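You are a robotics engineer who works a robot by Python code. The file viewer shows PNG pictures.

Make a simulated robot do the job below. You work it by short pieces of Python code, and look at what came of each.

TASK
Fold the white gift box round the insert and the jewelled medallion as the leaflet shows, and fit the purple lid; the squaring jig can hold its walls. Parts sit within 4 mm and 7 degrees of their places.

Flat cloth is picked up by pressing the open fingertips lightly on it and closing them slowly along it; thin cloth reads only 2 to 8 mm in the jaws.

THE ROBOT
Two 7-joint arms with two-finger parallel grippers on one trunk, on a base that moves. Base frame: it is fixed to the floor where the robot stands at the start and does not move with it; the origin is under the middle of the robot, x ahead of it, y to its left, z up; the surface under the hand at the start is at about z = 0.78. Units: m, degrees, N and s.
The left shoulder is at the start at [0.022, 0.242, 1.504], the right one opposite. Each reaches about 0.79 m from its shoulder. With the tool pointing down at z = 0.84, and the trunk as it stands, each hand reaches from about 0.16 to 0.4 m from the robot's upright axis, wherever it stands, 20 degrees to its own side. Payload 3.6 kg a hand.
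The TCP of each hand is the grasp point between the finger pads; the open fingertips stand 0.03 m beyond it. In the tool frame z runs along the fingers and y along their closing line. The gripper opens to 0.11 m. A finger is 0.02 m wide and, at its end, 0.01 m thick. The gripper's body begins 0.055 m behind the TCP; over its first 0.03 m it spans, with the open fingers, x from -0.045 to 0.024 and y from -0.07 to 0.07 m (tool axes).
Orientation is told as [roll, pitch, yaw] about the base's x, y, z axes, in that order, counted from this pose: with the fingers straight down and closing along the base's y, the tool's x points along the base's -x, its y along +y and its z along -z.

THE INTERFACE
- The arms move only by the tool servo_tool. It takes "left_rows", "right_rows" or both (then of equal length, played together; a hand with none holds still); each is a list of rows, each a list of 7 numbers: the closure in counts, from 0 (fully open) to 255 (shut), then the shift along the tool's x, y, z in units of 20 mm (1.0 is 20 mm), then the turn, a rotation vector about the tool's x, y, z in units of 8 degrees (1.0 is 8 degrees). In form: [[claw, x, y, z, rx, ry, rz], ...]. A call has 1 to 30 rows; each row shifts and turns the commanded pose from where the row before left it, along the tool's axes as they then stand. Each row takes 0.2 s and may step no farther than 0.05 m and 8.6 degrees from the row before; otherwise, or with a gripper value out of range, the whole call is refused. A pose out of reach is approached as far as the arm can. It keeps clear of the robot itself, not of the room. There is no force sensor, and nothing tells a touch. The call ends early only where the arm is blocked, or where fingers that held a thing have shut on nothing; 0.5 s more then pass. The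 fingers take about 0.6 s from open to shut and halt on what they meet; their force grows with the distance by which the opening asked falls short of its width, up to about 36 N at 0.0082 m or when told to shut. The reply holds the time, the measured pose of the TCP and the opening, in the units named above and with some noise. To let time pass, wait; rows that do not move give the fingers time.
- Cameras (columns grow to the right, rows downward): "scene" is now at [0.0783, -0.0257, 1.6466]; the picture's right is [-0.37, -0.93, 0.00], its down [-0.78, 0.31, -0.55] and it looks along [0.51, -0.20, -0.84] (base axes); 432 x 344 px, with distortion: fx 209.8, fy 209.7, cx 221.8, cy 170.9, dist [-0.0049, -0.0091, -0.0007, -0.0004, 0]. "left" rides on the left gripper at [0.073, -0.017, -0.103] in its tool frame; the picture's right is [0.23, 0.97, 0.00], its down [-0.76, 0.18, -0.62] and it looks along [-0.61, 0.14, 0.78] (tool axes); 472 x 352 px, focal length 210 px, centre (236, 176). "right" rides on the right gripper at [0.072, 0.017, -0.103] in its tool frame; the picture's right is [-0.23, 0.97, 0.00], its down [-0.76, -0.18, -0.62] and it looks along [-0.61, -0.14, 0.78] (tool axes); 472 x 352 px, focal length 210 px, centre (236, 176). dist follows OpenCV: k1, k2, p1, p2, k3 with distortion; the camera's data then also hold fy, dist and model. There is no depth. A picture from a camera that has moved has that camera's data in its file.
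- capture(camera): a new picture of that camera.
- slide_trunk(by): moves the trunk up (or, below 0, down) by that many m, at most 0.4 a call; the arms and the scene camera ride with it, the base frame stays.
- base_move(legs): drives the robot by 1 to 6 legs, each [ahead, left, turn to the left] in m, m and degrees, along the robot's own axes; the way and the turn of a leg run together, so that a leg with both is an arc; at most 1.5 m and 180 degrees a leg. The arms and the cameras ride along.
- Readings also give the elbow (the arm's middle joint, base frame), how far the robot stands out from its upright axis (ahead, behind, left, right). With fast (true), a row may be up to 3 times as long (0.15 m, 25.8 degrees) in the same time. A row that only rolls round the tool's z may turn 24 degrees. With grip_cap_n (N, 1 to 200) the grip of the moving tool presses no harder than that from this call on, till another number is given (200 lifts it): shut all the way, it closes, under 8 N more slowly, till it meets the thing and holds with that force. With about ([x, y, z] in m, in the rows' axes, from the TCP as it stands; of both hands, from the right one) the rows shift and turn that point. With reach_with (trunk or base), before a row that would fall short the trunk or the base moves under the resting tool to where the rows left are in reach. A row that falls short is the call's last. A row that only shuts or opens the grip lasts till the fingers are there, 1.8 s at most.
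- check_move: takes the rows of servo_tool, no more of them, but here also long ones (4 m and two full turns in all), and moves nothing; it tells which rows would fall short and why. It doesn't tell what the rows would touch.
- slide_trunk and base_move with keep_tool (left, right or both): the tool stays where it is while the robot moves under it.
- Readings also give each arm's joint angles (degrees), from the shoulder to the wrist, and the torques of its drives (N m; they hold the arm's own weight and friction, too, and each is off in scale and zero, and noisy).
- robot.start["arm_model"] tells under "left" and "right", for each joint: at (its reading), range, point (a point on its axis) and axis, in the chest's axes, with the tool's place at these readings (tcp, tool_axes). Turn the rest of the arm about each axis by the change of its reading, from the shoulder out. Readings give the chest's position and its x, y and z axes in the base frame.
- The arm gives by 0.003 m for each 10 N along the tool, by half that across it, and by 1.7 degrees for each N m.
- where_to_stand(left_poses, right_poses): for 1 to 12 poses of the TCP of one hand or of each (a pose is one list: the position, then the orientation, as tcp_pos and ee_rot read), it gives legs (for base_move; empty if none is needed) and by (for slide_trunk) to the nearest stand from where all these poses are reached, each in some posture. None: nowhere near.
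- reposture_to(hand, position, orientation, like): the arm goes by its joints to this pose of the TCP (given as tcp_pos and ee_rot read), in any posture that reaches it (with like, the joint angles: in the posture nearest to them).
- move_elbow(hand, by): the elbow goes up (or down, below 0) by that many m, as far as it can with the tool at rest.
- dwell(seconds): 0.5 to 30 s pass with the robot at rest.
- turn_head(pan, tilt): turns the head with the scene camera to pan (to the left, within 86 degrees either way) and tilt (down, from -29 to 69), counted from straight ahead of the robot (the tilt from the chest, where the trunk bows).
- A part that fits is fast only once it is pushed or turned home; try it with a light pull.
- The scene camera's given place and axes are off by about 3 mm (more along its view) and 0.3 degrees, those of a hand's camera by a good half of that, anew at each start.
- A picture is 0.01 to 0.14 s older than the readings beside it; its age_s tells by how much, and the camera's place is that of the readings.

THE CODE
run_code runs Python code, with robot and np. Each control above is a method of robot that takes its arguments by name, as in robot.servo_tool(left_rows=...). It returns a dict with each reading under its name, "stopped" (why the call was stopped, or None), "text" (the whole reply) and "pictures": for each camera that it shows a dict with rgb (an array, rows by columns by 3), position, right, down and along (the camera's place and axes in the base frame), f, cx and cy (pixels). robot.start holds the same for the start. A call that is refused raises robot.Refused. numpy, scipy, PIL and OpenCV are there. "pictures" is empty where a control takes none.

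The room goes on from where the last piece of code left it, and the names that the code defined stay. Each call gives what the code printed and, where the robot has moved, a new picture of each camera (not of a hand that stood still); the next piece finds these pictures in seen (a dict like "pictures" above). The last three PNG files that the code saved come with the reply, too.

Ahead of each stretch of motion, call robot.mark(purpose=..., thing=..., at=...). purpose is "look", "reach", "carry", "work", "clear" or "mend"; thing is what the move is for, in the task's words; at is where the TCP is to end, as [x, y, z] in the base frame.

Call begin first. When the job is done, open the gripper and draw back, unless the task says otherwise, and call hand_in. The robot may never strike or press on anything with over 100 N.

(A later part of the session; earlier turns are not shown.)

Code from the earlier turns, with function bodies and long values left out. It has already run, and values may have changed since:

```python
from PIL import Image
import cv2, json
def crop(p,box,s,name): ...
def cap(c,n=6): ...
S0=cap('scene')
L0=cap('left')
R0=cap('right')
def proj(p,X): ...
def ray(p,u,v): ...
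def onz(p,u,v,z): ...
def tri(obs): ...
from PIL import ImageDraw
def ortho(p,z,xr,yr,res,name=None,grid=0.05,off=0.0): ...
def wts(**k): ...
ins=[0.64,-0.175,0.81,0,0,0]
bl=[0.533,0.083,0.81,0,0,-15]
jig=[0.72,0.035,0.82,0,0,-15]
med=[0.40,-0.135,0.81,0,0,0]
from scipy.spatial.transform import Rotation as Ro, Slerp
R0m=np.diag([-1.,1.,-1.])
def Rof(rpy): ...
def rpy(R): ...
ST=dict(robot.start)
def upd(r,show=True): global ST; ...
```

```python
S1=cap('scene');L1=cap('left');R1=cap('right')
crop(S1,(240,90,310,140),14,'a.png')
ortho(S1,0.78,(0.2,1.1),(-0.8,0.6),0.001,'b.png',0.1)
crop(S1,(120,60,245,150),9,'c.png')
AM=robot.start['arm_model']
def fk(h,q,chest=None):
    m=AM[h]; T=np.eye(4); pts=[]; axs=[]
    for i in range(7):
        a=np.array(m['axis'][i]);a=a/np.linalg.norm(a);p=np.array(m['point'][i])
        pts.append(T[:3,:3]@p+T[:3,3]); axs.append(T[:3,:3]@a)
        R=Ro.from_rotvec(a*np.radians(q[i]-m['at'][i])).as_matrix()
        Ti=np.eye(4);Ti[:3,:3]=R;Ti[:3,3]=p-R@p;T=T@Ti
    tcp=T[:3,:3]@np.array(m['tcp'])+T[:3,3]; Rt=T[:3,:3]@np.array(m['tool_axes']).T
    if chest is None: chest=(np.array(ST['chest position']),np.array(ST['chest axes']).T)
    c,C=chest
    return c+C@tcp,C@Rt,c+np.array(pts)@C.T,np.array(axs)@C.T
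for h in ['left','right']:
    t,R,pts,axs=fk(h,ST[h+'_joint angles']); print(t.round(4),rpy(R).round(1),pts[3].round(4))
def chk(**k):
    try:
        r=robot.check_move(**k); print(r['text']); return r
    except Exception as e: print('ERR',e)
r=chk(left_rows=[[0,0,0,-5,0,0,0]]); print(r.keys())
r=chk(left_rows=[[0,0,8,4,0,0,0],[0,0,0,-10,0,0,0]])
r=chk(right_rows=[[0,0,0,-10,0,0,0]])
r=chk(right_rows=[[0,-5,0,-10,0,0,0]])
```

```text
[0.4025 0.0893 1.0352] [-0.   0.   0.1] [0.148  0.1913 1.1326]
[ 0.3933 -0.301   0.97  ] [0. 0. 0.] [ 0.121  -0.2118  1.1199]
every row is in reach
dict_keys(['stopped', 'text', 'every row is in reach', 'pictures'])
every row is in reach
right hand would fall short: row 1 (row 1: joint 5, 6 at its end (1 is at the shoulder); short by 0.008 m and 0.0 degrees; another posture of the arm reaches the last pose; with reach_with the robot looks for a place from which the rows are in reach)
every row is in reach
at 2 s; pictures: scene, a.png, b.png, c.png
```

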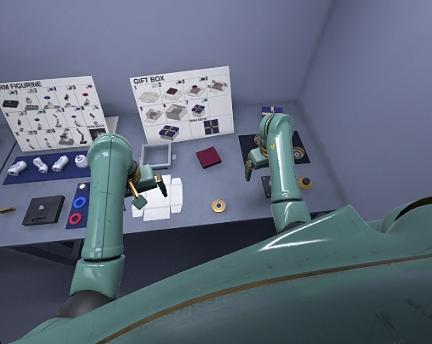

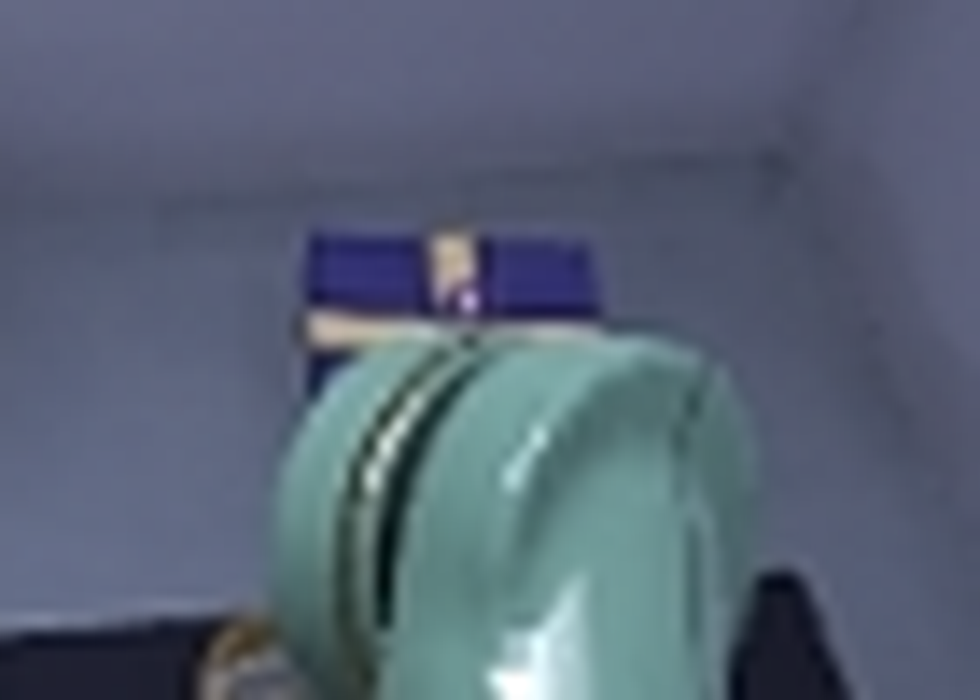

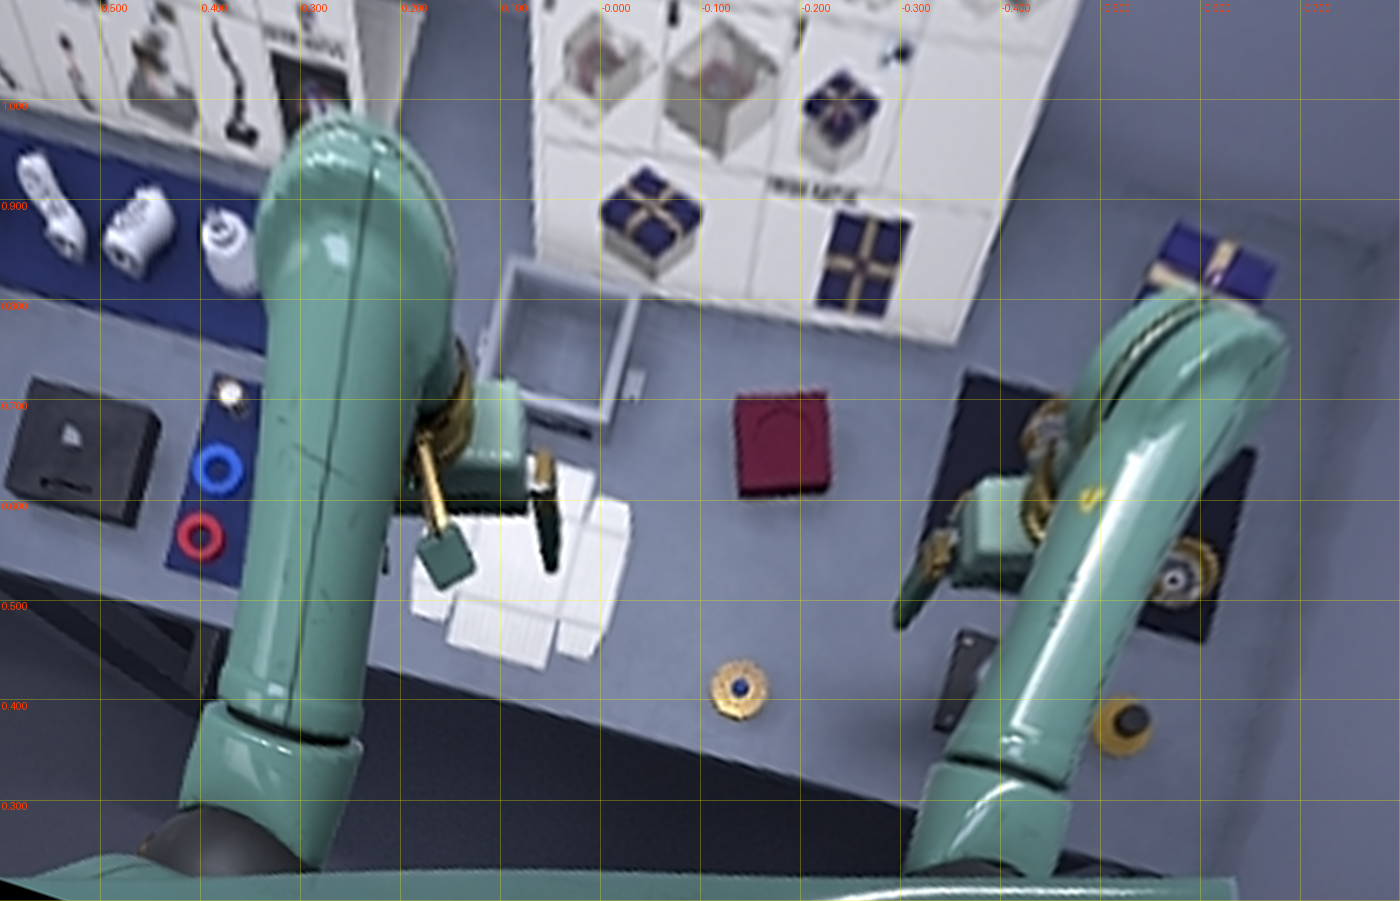

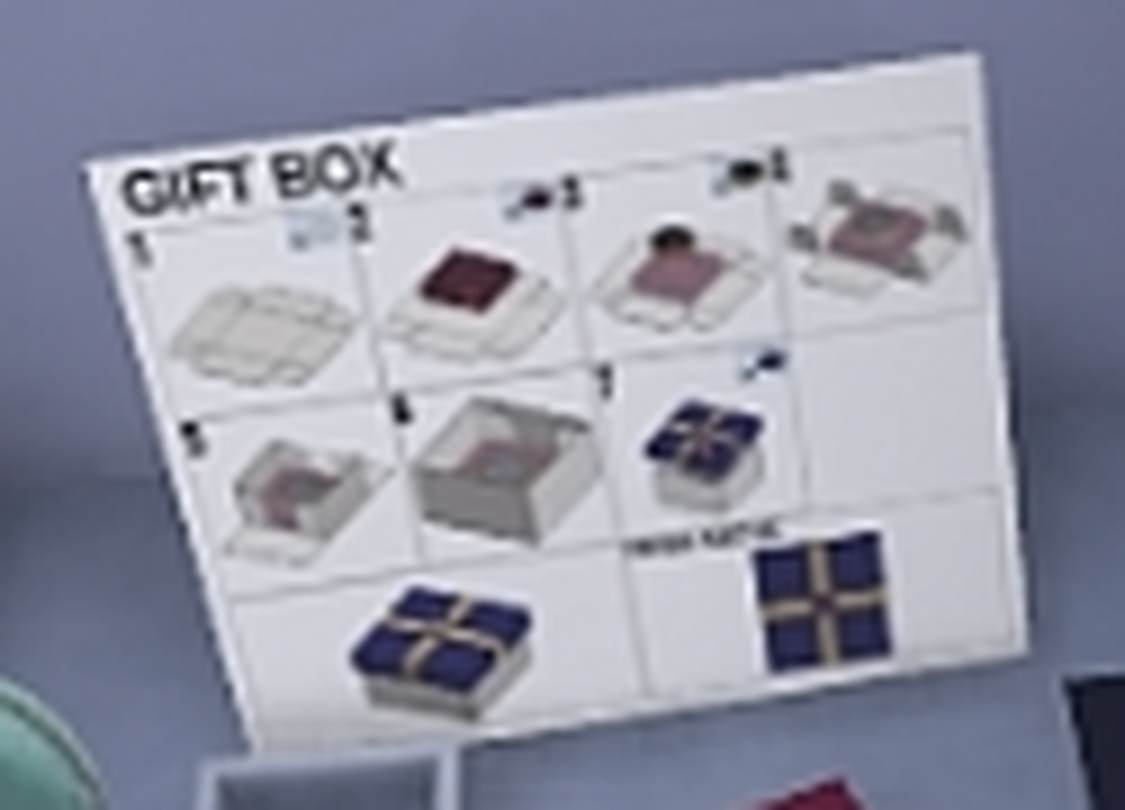

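```python
def gam(p,g=0.5):
    q=dict(p); q['rgb']=(255*(p['rgb']/255.)**g).astype(np.uint8); return q
crop(gam(L0),(40,100,180,200),9,'a.png')
crop(gam(R0),(300,95,440,195),9,'b.png')
crop(gam(S0,0.7),(140,165,180,205),22,'c.png')
TH=np.radians(-15.2); U=np.array([np.cos(TH),np.sin(TH),0]); V=np.array([-np.sin(TH),np.cos(TH),0]); Z=np.array([0,0,1.])
def W(u,v,z): return u*U+v*V+z*Z
def UV(p): return np.array([p@U,p@V,p[2]])
CMD={h:[np.array(ST[h+'_tcp_pos'],float),Rof(ST[h+'_ee_rot']),0] for h in ['left','right']}
def row(p0,Ra,p1,Rb,claw):
    d=Ra.T@(p1-p0)/0.02; rv=np.degrees(Ro.from_matrix(Ra.T@Rb).as_rotvec())/8
    return [float(claw),*map(float,d),*map(float,rv)]
def longrows(h,poses):
    p,R,c=CMD[h]; out=[]
    for q,o in poses:
        Rb=Rof(o) if np.shape(o)==(3,) else o
        out.append(row(p,R,np.array(q,float),Rb,c)); p,R=np.array(q,float),Rb
    return out
for yaw in [0,-45,-90,45,90]:
    print('left yaw',yaw)
    chk(left_rows=longrows('left',[([0.44,0.26,1.0],[0,0,yaw]),([0.43,0.26,1.21],[0,0,yaw])]))
    chk(left_rows=longrows('left',[([0.44,0.26,1.0],[0,0,yaw]),([0.30,0.08,1.03],[0,0,yaw])]))
for yaw in [15,-45,-90,45,90]:
    print('right yaw',yaw)
    chk(right_rows=longrows('right',[([0.47,-0.22,0.97],[0,0,yaw]),([0.46,-0.22,1.18],[0,0,yaw])]))
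    chk(right_rows=longrows('right',[([0.47,-0.22,0.97],[0,0,yaw]),([0.30,-0.08,1.03],[0,0,yaw])]))
```

```text
left yaw 0
every row is in reach
every row is in reach
left yaw -45
every row is in reach
every row is in reach
left yaw -90
every row is in reach
every row is in reach
left yaw 45
every row is in reach
every row is in reach
left yaw 90
every row is in reach
left hand would fall short: row 2 (row 2: the arm would meet the robot's body; short by 0.079 m and 0.0 degrees; the last pose is in reach with the trunk moved by -0.05 m; with reach_with the robot looks for a place from which the rows are in reach)
right yaw 15
every row is in reach
every row is in reach
right yaw -45
right hand would fall short: row 1, 2 (row 1: the arm would meet the robot's body; short by 0.003 m and 1.0 degrees; another posture of the arm reaches the last pose; with reach_with the robot looks for a place from which the rows are in reach)
right hand would fall short: row 1, 2 (row 1: the arm would meet the robot's body; short by 0.003 m and 1.0 degrees; another posture of the arm reaches the last pose; with reach_with the robot looks for a place from which the rows are in reach)
right yaw -90
right hand would fall short: row 1, 2 (row 1: the arm would meet the robot's body; short by 0.051 m and 41.0 degrees; another posture of the arm reaches the last pose; with reach_with the robot looks for a place from which the rows are in reach)
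right hand would fall short: row 1, 2 (row 1: the arm would meet the robot's body; short by 0.051 m and 41.0 degrees; the last pose is in reach with the trunk moved by -0.05 m; with reach_with the robot looks for a place from which the rows are in reach)
right yaw 45
every row is in reach
every row is in reach
right yaw 90
every row is in reach
every row is in reach
at 2 s; pictures: scene, a.png, b.png, c.png
```

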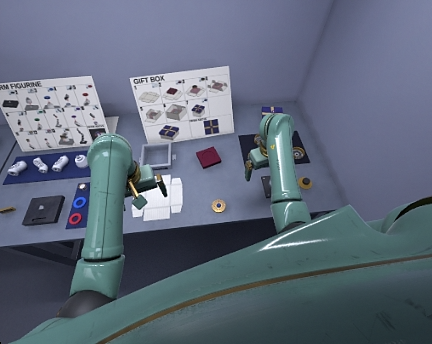

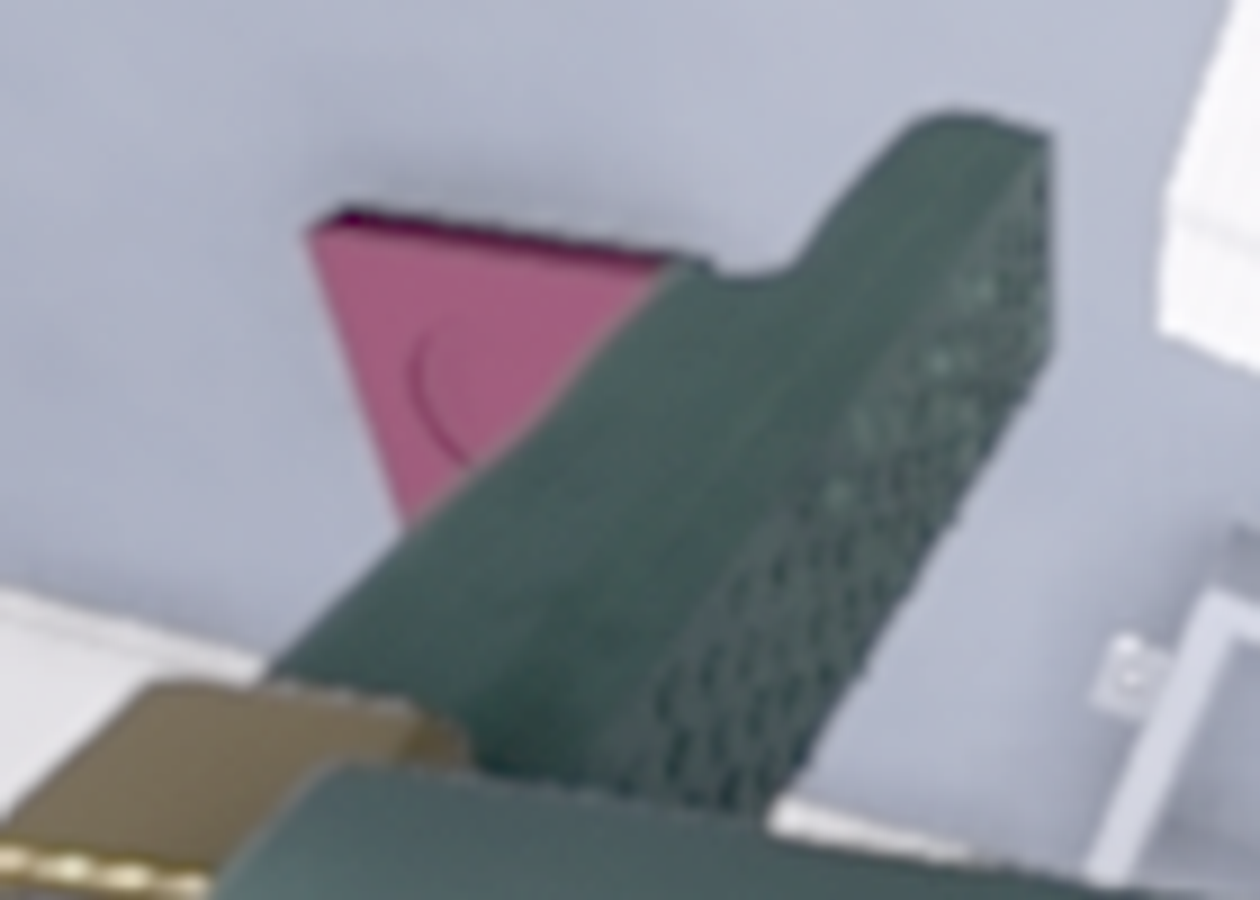

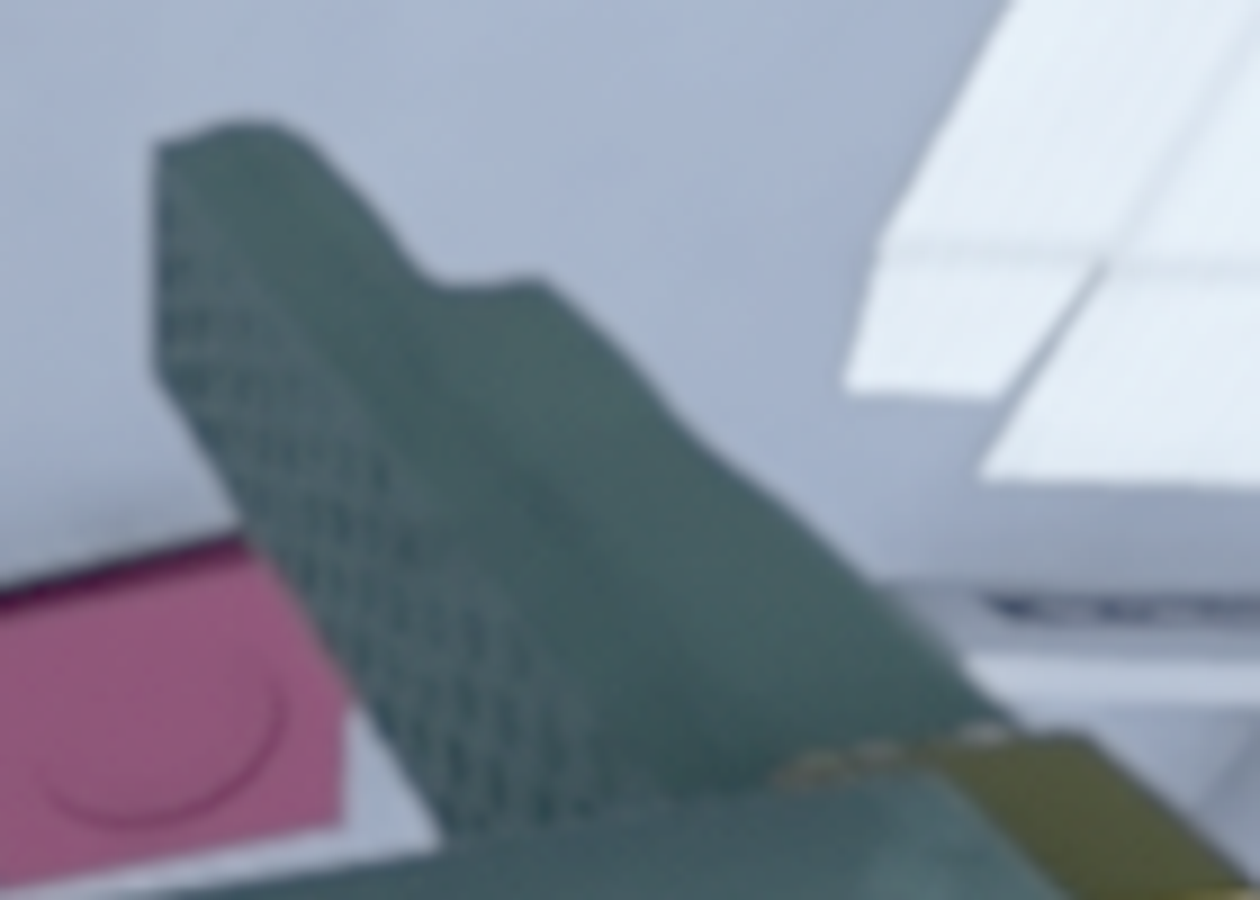

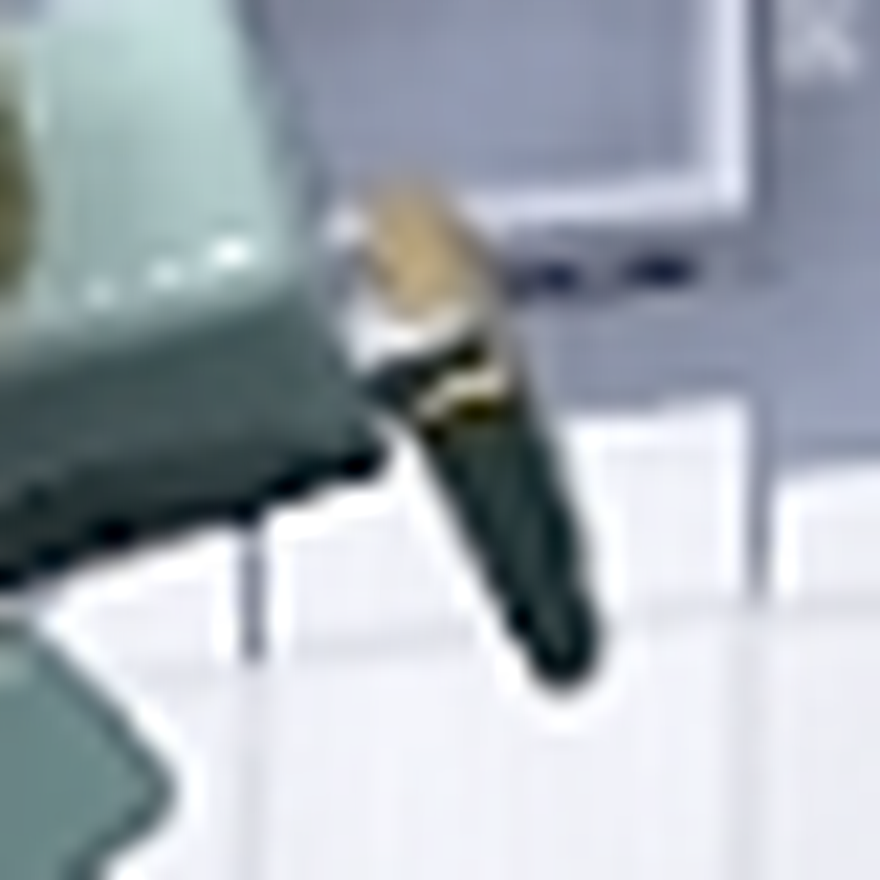

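```python
def claw(w): return float(np.clip(255*(1-w/0.11),0,255))
def toR(o): return Rof(o) if np.shape(o)==(3,) else np.array(o)
def sync(h): CMD[h][0]=np.array(ST[h+'_tcp_pos'],float); CMD[h][1]=Rof(ST[h+'_ee_rot'])
def path(h,wps,start=None):
    """wps: (pos, ori or None, width or None, step m); gives dense poses"""
    p,R,c=start or CMD[h]; out=[]
    for wp in wps:
        q=p if wp[0] is None else np.array(wp[0],float); Rb=R if wp[1] is None else toR(wp[1]); cb=c if wp[2] is None else claw(wp[2]); st=wp[3] if len(wp)>3 else 0.035
        rv=Ro.from_matrix(R.T@Rb).as_rotvec()
        n=st if isinstance(st,int) else int(max(1,np.ceil(np.linalg.norm(q-p)/st-1e-6),np.ceil(np.degrees(np.linalg.norm(rv))/8.0)))
        for i in range(1,n+1):
            s=i/n; out.append([p+(q-p)*s,R@Ro.from_rotvec(rv*s).as_matrix(),c+(cb-c)*s])
        p,R,c=q,Rb,cb
    return out
def rows_of(h,ps):
    p,R,c=CMD[h]; out=[]
    for q,Rb,cb in ps: out.append(row(p,R,q,Rb,cb)); p,R=q,Rb
    return out
def pad(d):
    n=max(len(v) for v in d.values())
    return {h:v+[v[-1]]*(n-len(v)) for h,v in d.items()},n
def rep(hs=('left','right')):
    for h in hs:
        p=np.array(ST[h+'_tcp_pos']); print(h,'uvz',UV(p).round(4),'err mm',(1000*UV(p-CMD[h][0])).round(1),'rot',ST[h+'_ee_rot'],'w',ST[h+'_width'],'q',ST[h+'_joint angles'],'elbow',UV(np.array(ST[h+'_elbow'])).round(3))
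    print('t',ST['time'],'chest',UV(np.array(ST['chest position'])).round(3),'stopped',ST['stopped'])
def check(**d):
    d,n=pad(d); k=int(np.ceil(n/30)); idx=list(range(n-1,-1,-k))[::-1]
    r=robot.check_move(**{h+'_rows':rows_of(h,[v[i] for i in idx]) for h,v in d.items()})
    ok='every row is in reach' in r['text']
    if not ok: print(r['text'])
    return ok
LOG=[]
def play(kw={},show=True,**d):
    d,n=pad(d)
    for i in range(0,n,30):
        r=robot.servo_tool(**{h+'_rows':rows_of(h,v[i:i+30]) for h,v in d.items()},**kw); upd(r,False)
        for h,v in d.items(): CMD[h]=list(v[min(i+29,n-1)])
        LOG.append(({k:v for k,v in r.items() if k!='pictures'},{h:list(CMD[h]) for h in CMD}))
        odd=[l for l in r['text'].split('\n') if not l.startswith(('time','left_','right_','trunk travel','robot x','stands out','chest ','head pan'))]
        if r['stopped'] or odd:
            print('!!',r['stopped'],odd); rep(); return False
    if show: rep(d.keys())
    return True
sync('left');sync('right')
robot.mark(purpose='reach',thing='insert',at=[0.45,-0.22,0.97])
pl=path('left',[([0.43,0.26,1.0],[0,0,0],None,6)]); pr=path('right',[([0.45,-0.22,0.97],[0,0,17],None,6)])
assert check(left=pl,right=pr)
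play(left=pl,right=pr)
r=upd(robot.slide_trunk(by=-0.21,keep_tool='both'))
```

```text
!! None ["left joints allow a turn about the tool's z of: [240.0, -110.0]", "right joints allow a turn about the tool's z of: [0.0, -310.0]"]
left uvz [0.3469 0.3651 0.9998] err mm [ 0.1  1.5 -0.2] rot [0.1, 0.0, 0.0] w 0.1099 q [19.6, 12.7, -10.2, 90.9, 66.9, -136.0, 61.7] elbow [0.066 0.33  1.134]
right uvz [ 0.4911 -0.095   0.9679] err mm [-0.9 -0.6 -2.1] rot [0.0, 0.3, 16.9] w 0.11 q [21.6, -9.0, 7.0, 81.2, 124.4, 125.7, 113.3] elbow [ 0.209 -0.146  1.137]
t 4.1 chest [7.000e-03 1.000e-03 1.415e+00] stopped None
time: 5.8
left_tcp_pos: [0.432, 0.2605, 0.9998]
left_ee_rot: [0.2, -0.1, 0.0]
left_width: 0.1099
left_joint angles: [25.5, 20.1, -15.0, 102.3, 101.9, -164.3, 95.1]
left_joint torques: [11.27, 1.85, 3.48, 4.72, -0.03, 0.06, 0.03]
left_elbow: [0.1755, 0.3426, 1.0794]
right_tcp_pos: [0.4493, -0.2202, 0.9684]
right_ee_rot: [-0.1, 0.2, 16.8]
right_width: 0.11
right_joint angles: [24.4, 0.3, -4.5, 94.5, 113.6, 157.5, 99.7]
right_joint torques: [10.58, -0.22, -0.39, 5.51, 0.07, -0.3, 0.23]
right_elbow: [0.1801, -0.2403, 1.0593]
right hand out of reach, approached as far as the arm can: row 1
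trunk travel left (down, up): [-0.453, 0.31]
robot x, y, heading: [0.0003, 0.0017, -0.2]
stands out: [0.507, 0.27, 0.409, 0.296]
chest position: [0.0171, -0.0008, 1.3406]
chest axes: [[0.9989, 0.0, -0.046], [0.0, 1.0, 0.0001], [0.046, -0.0001, 0.9989]]
head pan, tilt: [-21.5, 56.8]
at 6 s; pictures: scene, right, left
```

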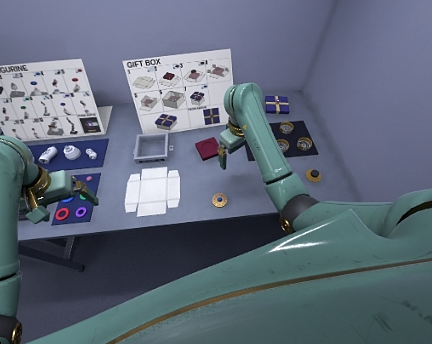

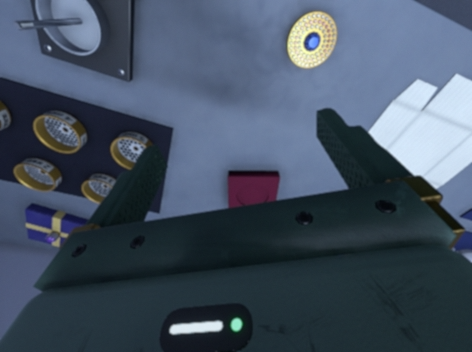

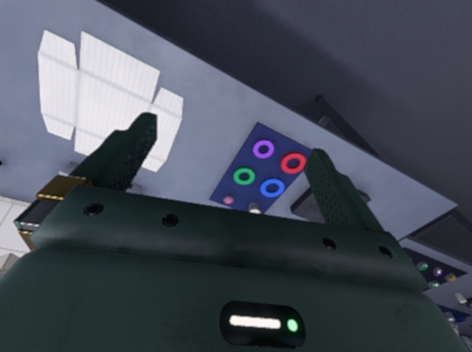

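```python
def play(kw={},show=True,**d):
    d,n=pad(d)
    for i in range(0,n,30):
        r=robot.servo_tool(**{h+'_rows':rows_of(h,v[i:i+30]) for h,v in d.items()},**kw); upd(r,False)
        for h,v in d.items(): CMD[h]=list(v[min(i+29,n-1)])
        LOG.append(({k:v for k,v in r.items() if k!='pictures'},{h:list(CMD[h]) for h in CMD}))
        odd=[l for l in r['text'].split('\n') if not l.startswith(('time','left_','right_','trunk travel','robot x','stands out','chest ','head pan')) and 'joints allow' not in l]
        if odd: print('note',odd)
        if r['stopped'] or any('out of reach' in l or 'short' in l or 'block' in l for l in odd):
            print('!!',r['stopped']); rep(); return False
    if show: rep(d.keys())
    return True
S2=cap('scene');L2=cap('left');R2=cap('right')
crop(S2,(115,120,240,225),10,'a.png')
crop(S2,(250,80,310,130),16,'b.png')
crop(R2,(10,185,100,260),12,'c.png')
```

```text
at 6 s; pictures: a.png, b.png, c.png
```

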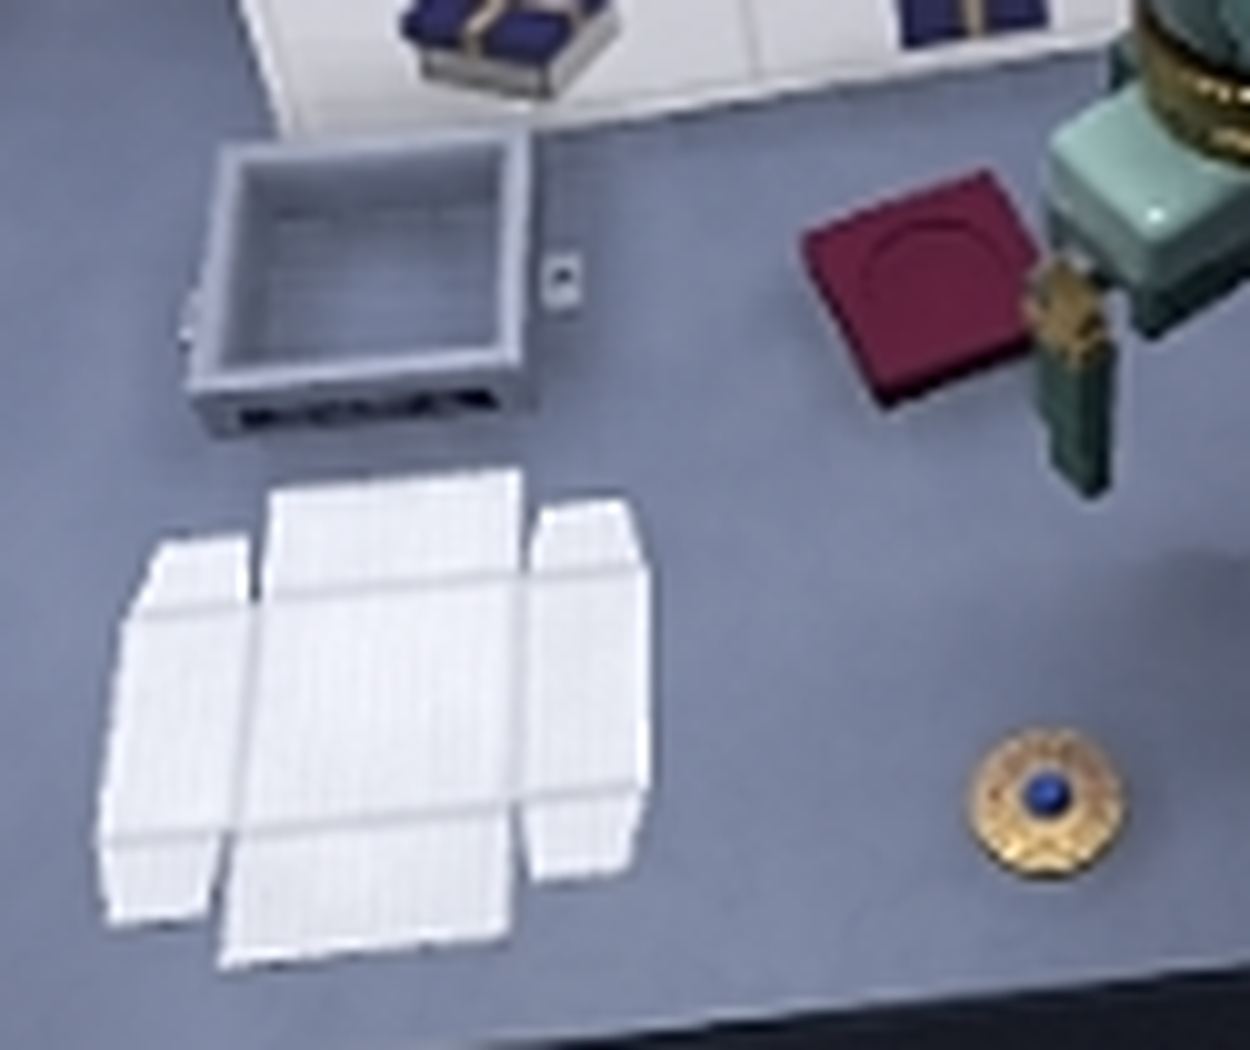

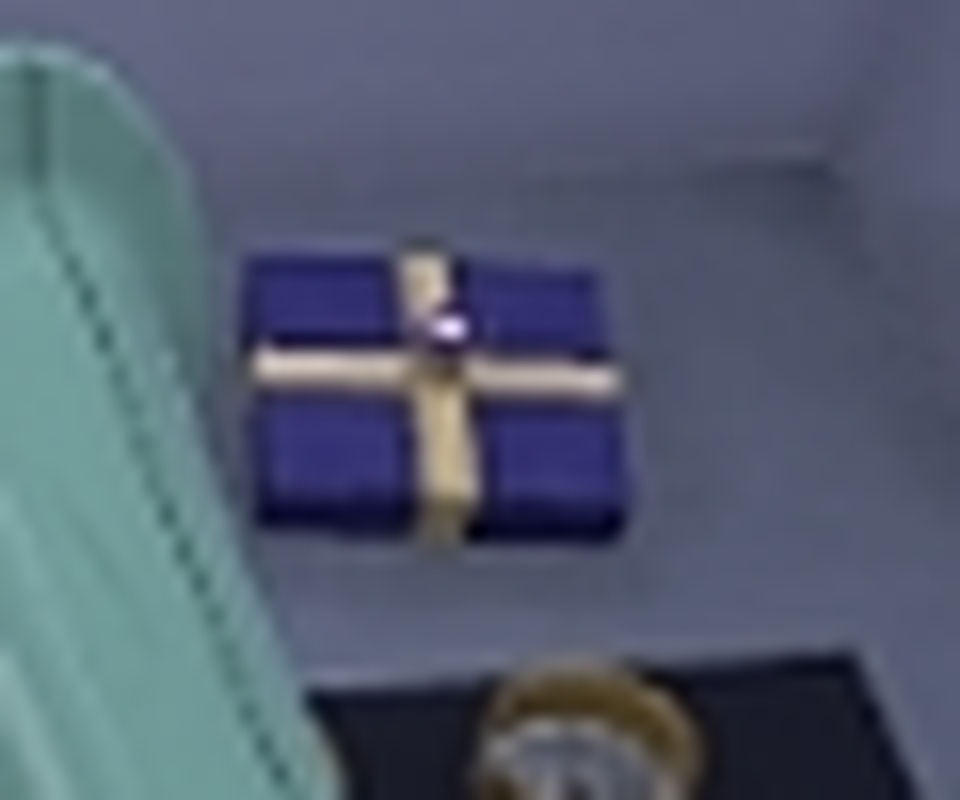

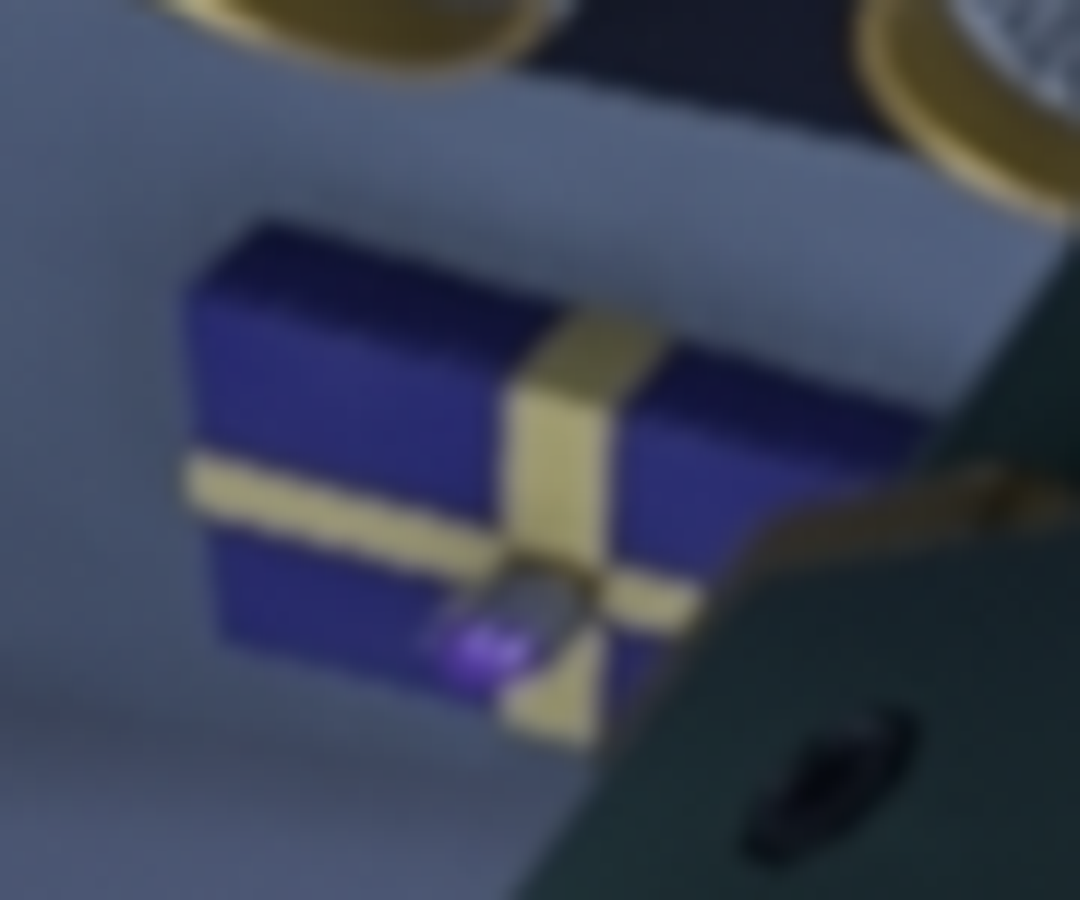

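```python
sync('left');sync('right')
for z in [0.72,0.78,0.84]:
    for pit in [0,35]:
        print(z,pit); chk(right_rows=longrows('right',[([0.38,-0.15,0.85],[0,0,17]),([0.25,-0.03,z],[0,pit,0]),([-0.05,-0.03,z],[0,pit,0])]))
```

```text
0.72 0
right hand would fall short: row 2, 3 (row 2: the arm would meet the robot's body; short by 0.079 m and 6.0 degrees; no clear posture reaches the last pose from here; it does with the base 0.1 m ahead and 0.0 to the left; with reach_with the robot looks for a place from which the rows are in reach)
0.72 35
right hand would fall short: row 2, 3 (row 2: the arm would meet the robot's body; short by 0.055 m and 10.0 degrees; no clear posture reaches the last pose from here; it does with the base 0.2 m ahead and 0.0 to the left; with reach_with the robot looks for a place from which the rows are in reach)
0.78 0
right hand would fall short: row 2, 3 (row 2: the arm would meet the robot's body; short by 0.055 m and 5.0 degrees; no clear posture reaches the last pose from here; it does with the base 0.1 m ahead and 0.0 to the left; with reach_with the robot looks for a place from which the rows are in reach)
0.78 35
right hand would fall short: row 2, 3 (row 2: the arm would meet the robot's body; short by 0.019 m and 4.0 degrees; no clear posture reaches the last pose from here; it does with the base 0.2 m ahead and 0.0 to the left; with reach_with the robot looks for a place from which the rows are in reach)
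0.84 0
right hand would fall short: row 2, 3 (row 2: the arm would meet the robot's body; short by 0.021 m and 2.0 degrees; no clear posture reaches the last pose from here; it does with the base 0.1 m ahead and 0.0 to the left; with reach_with the robot looks for a place from which the rows are in reach)
0.84 35
right hand would fall short: row 3 (row 3: the arm would meet the robot's body; short by 0.172 m and 0.0 degrees; no clear posture reaches the last pose from here; it does with the base 0.2 m ahead and 0.0 to the left; with reach_with the robot looks for a place from which the rows are in reach)
at 6 s; pictures: scene
```

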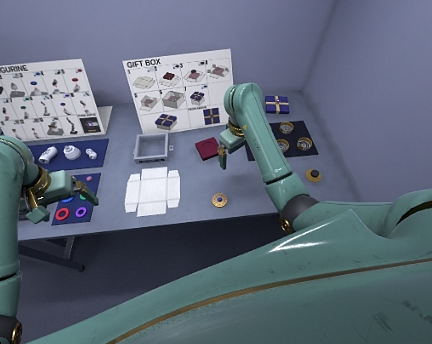

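```python
def leg_to(p,head):
    x,y,h=ST['robot x, y, heading']; d=np.array(p[:2])-[x,y]; th=np.radians(head-h); a=np.radians(h)+th/2
    k=1 if abs(th)<1e-6 else np.sin(th/2)/(th/2)
    return [float((d[0]*np.cos(a)+d[1]*np.sin(a))/k),float((-d[0]*np.sin(a)+d[1]*np.cos(a))/k),float(head-h)]
lg=leg_to(W(0.16,0.218,0),-15.2); print(lg)
robot.mark(purpose='reach',thing='insert',at=list(W(0.61,0,0.968)))
r=upd(robot.base_move(legs=[lg]))
sync('left');sync('right')
S3=cap('scene');L3=cap('left');R3=cap('right')
crop(S3,(0,0,432,344),3,'a.png')
crop(R3,(0,0,472,300),3,'b.png')
crop(L3,(0,0,472,300),3,'c.png')
```

```text
[0.1875515180245975, 0.19407969760789587, -15.0]
time: 9.0
left_tcp_pos: [0.6951, 0.3113, 0.9992]
left_ee_rot: [0.0, 0.1, -14.5]
left_width: 0.1099
left_joint angles: [25.4, 20.0, -14.9, 102.2, 101.7, -164.2, 94.9]
left_joint torques: [11.86, 2.17, 3.34, 4.95, 0.03, -0.01, 0.04]
left_elbow: [0.4719, 0.4511, 1.0797]
right_tcp_pos: [0.5918, -0.1582, 0.9691]
right_ee_rot: [0.0, 0.2, 2.1]
right_width: 0.11
right_joint angles: [24.3, 0.2, -4.3, 94.4, 113.7, 157.3, 99.8]
right_joint torques: [10.27, 0.28, -0.62, 5.79, 0.0, -0.25, 0.15]
right_elbow: [0.3262, -0.1109, 1.061]
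trunk travel left (down, up): [-0.453, 0.31]
robot x, y, heading: [0.2125, 0.1647, -14.5]
stands out: [0.507, 0.318, 0.409, 0.295]
chest position: [0.2281, 0.1627, 1.3394]
chest axes: [[0.9667, -0.2517, -0.0456], [0.252, 0.9677, -0.0002], [0.0442, -0.0113, 0.999]]
head pan, tilt: [-21.5, 56.8]
at 9 s; pictures: scene, right, left, a.png, b.png, c.png
```

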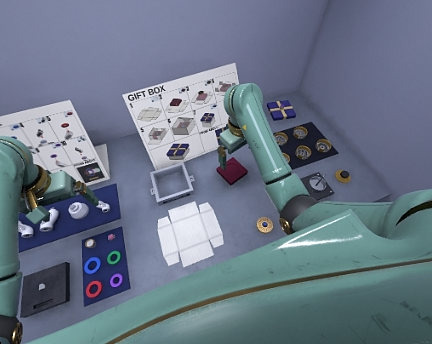

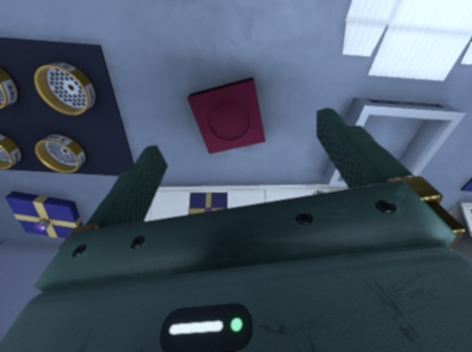

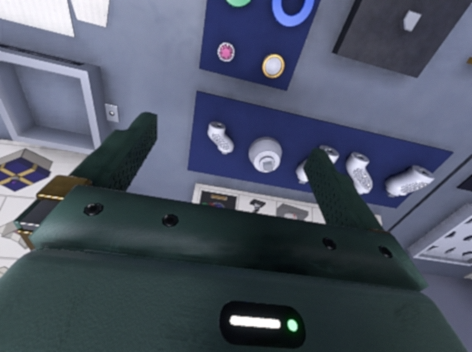

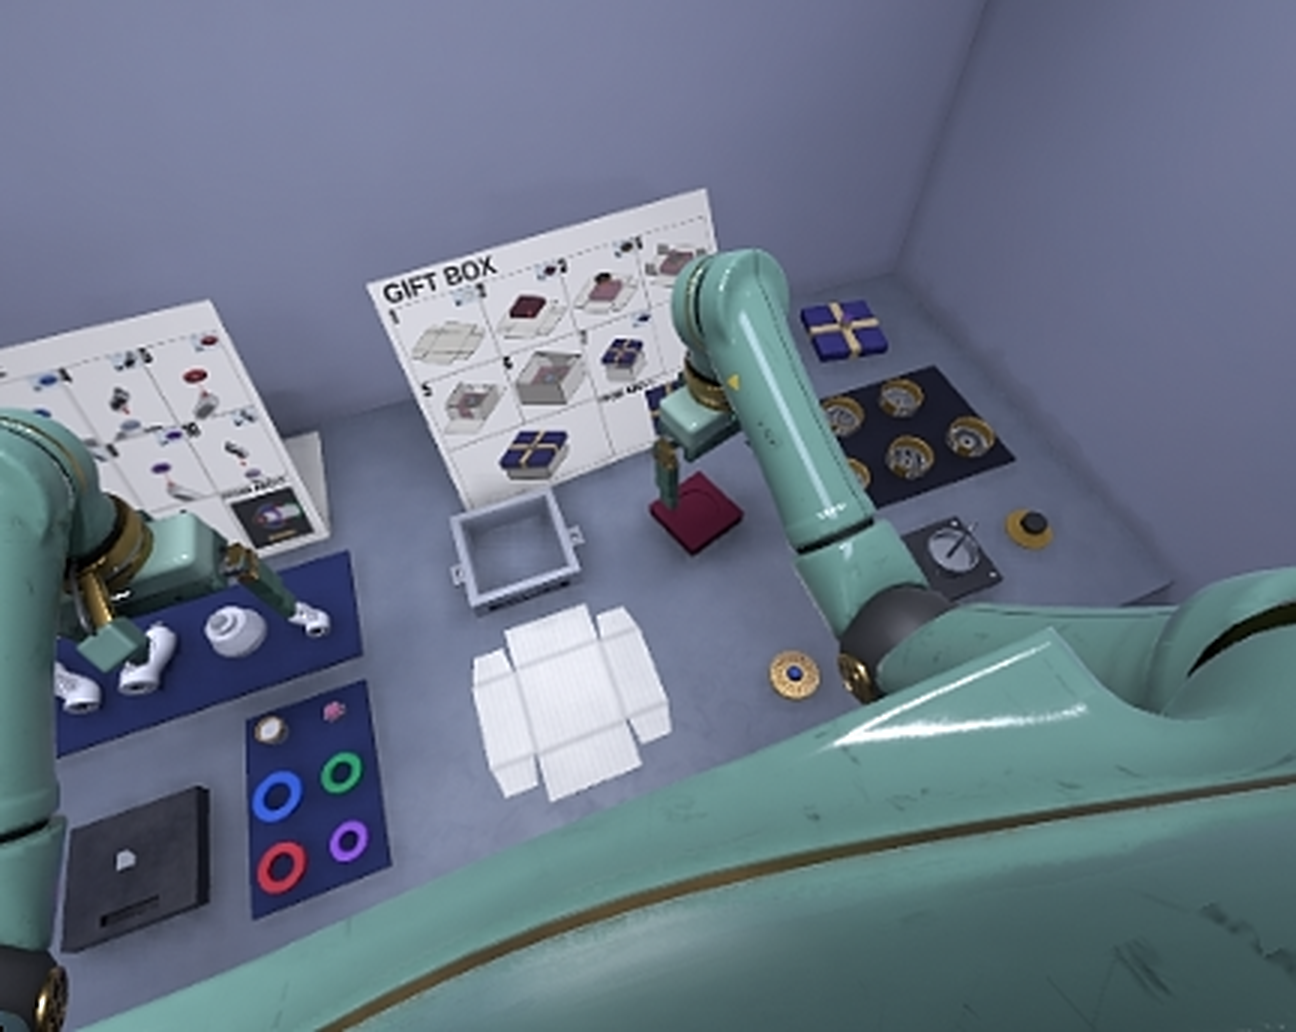

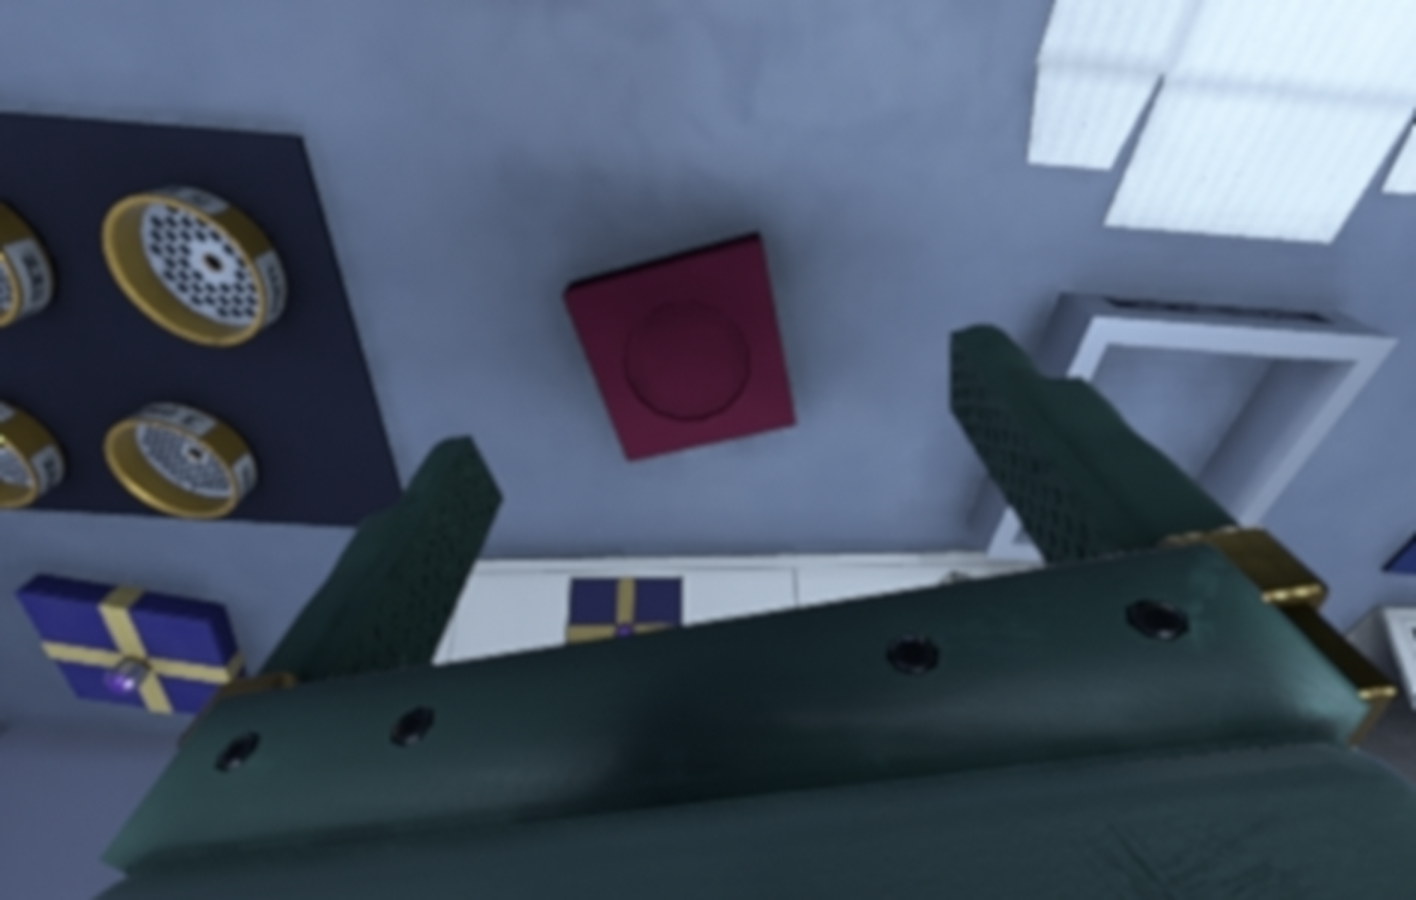

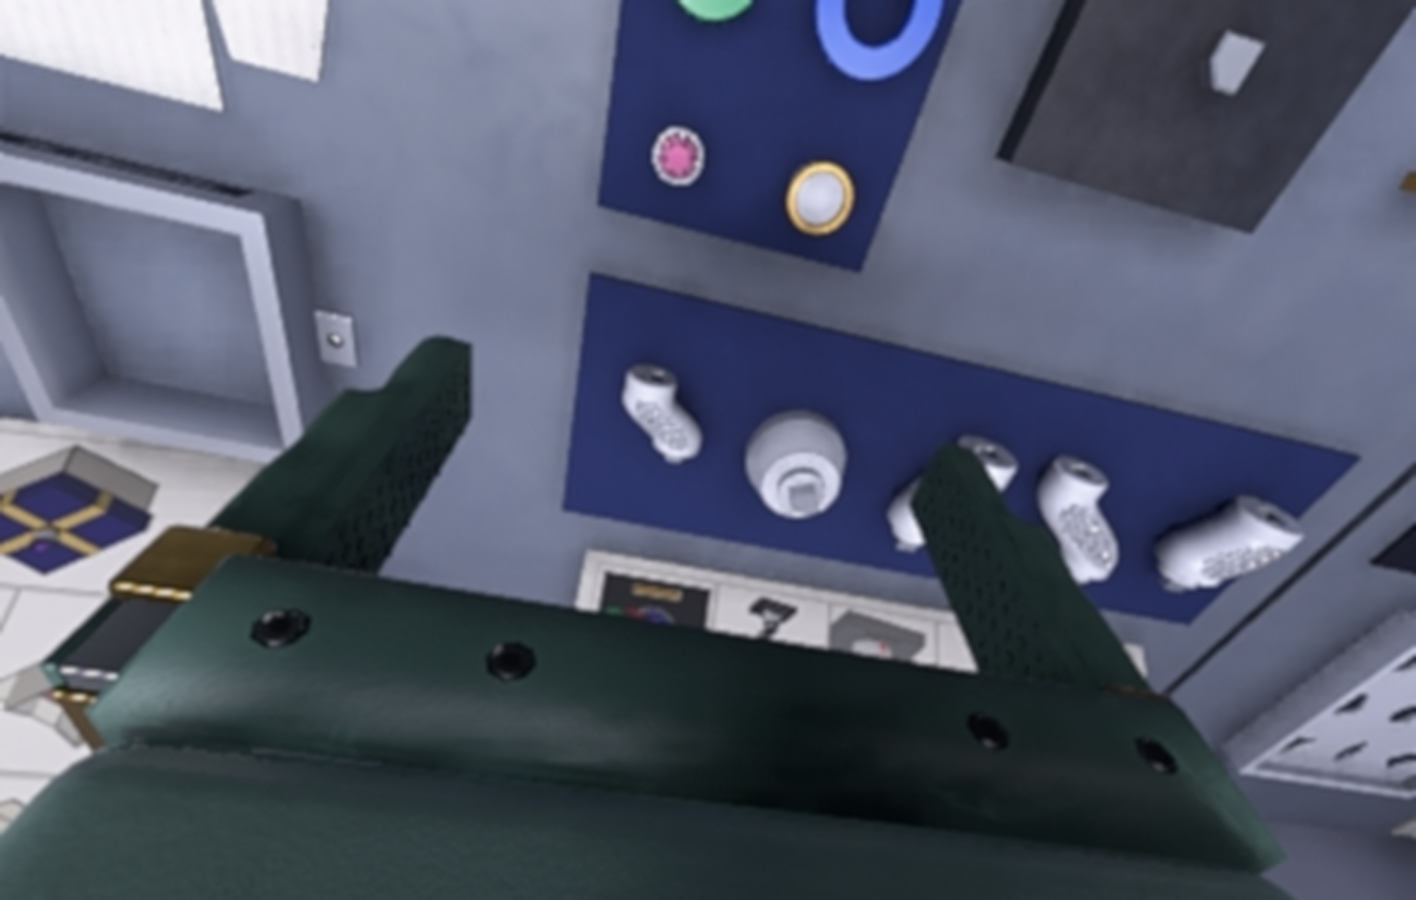

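```python
def T(*obs):
    X,e=tri([(p,u/3,v/3) for p,u,v in obs]); return UV(X).round(4),[list(a) for a in e]
print('jig top NL',T((R3,1398,339),(L3,264,212)))
print('jig in NL',T((R3,1356,362),(L3,240,236)))
print('jig top FR',T((R3,988,553),(L3,40,420)))
print('far wall L',T((R3,1332,243),(L3,223,112)))
print('far wall L',T((R3,1332,243),(L3,223,112),(S3,504,631)))
print('far wall L old',T((R0,1376,448),(L0,663,498)))
for z in [0.795,0.80,0.805]:
    print(z,[UV(onz(R3,u/3,v/3,z)).round(4)[:2] for u,v in [(564,295),(760,240),(796,425),(628,462)]])
print([UV(onz(R3,u/3,v/3,0.781)).round(4)[:2] for u,v in [(570,285),(759,232)]])
crop(S3,(115,55,245,175),9,'a.png')
def ouv(p,z,ur,vr,res,name=None,grid=0.02,lines=None):
    us=np.arange(ur[1],ur[0],-res); vs=np.arange(vr[1],vr[0],-res)
    uu,vv=np.meshgrid(us,vs,indexing='ij'); X=uu[...,None]*U+vv[...,None]*V+z*Z
    uv=(proj(p,X)-0.5).astype(np.float32); uv[((X-p['position'])@p['along'])<=0.01]=-100
    I=Image.fromarray(cv2.remap(p['rgb'],uv[...,0],uv[...,1],cv2.INTER_CUBIC)); D=ImageDraw.Draw(I,'RGBA')
    if grid:
        for x in np.arange(np.ceil(ur[0]/grid)*grid,ur[1],grid):
            r=(ur[1]-x)/res; D.line([(0,r),(I.width,r)],fill=(0,255,0,70)); D.text((2,r),f'{x:.3f}',fill=(255,60,0,255))
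        for y in np.arange(np.ceil(vr[0]/grid)*grid,vr[1],grid):
            c=(vr[1]-y)/res; D.line([(c,0),(c,I.height)],fill=(0,255,0,70)); D.text((c+2,2),f'{y:.3f}',fill=(255,60,0,255))
    for l in lines or []:
        D.line([((vr[1]-q[1])/res,(ur[1]-q[0])/res) for q in l],fill=(255,0,0,200))
    if name: I.save(name)
    return I
ouv(S3,0.782,(0.37,0.78),(-0.08,0.34),0.0004,'b.png')
ouv(L1,0.782,(0.38,0.61),(0.10,0.34),0.00025,'c.png')
```

```text
jig top NL (array([0.6197, 0.2962, 0.8138]), [[np.float64(-0.17), np.float64(0.44)], [np.float64(0.01), np.float64(-0.46)]])
jig in NL (array([0.6312, 0.2851, 0.8146]), [[np.float64(-0.32), np.float64(0.93)], [np.float64(0.0), np.float64(-0.99)]])
jig top FR (array([0.7519, 0.1655, 0.813 ]), [[np.float64(-0.06), np.float64(0.98)], [np.float64(0.23), np.float64(-1.02)]])
far wall L (array([0.5916, 0.2698, 0.7845]), [[np.float64(-0.58), np.float64(1.33)], [np.float64(-0.15), np.float64(-1.45)]])
far wall L (array([0.5928, 0.2682, 0.7856]), [[np.float64(-1.73), np.float64(2.47)], [np.float64(-1.83), np.float64(-0.59)], [np.float64(-0.3), np.float64(0.97)]])
far wall L old (array([0.5913, 0.2712, 0.7842]), [[np.float64(-0.01), np.float64(-0.22)], [np.float64(-0.07), np.float64(0.19)]])
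0.795 [array([ 0.6337, -0.0601]), array([0.6049, 0.0226]), array([0.6896, 0.0514]), array([ 0.7178, -0.0325])]
0.8 [array([ 0.632, -0.059]), array([0.6037, 0.0221]), array([0.6869, 0.0504]), array([ 0.7146, -0.0319])]
0.805 [array([ 0.6303, -0.058 ]), array([0.6025, 0.0216]), array([0.6842, 0.0495]), array([ 0.7114, -0.0314])]
[array([ 0.6338, -0.0599]), array([0.6051, 0.023 ])]
at 9 s; pictures: a.png, b.png, c.png
```

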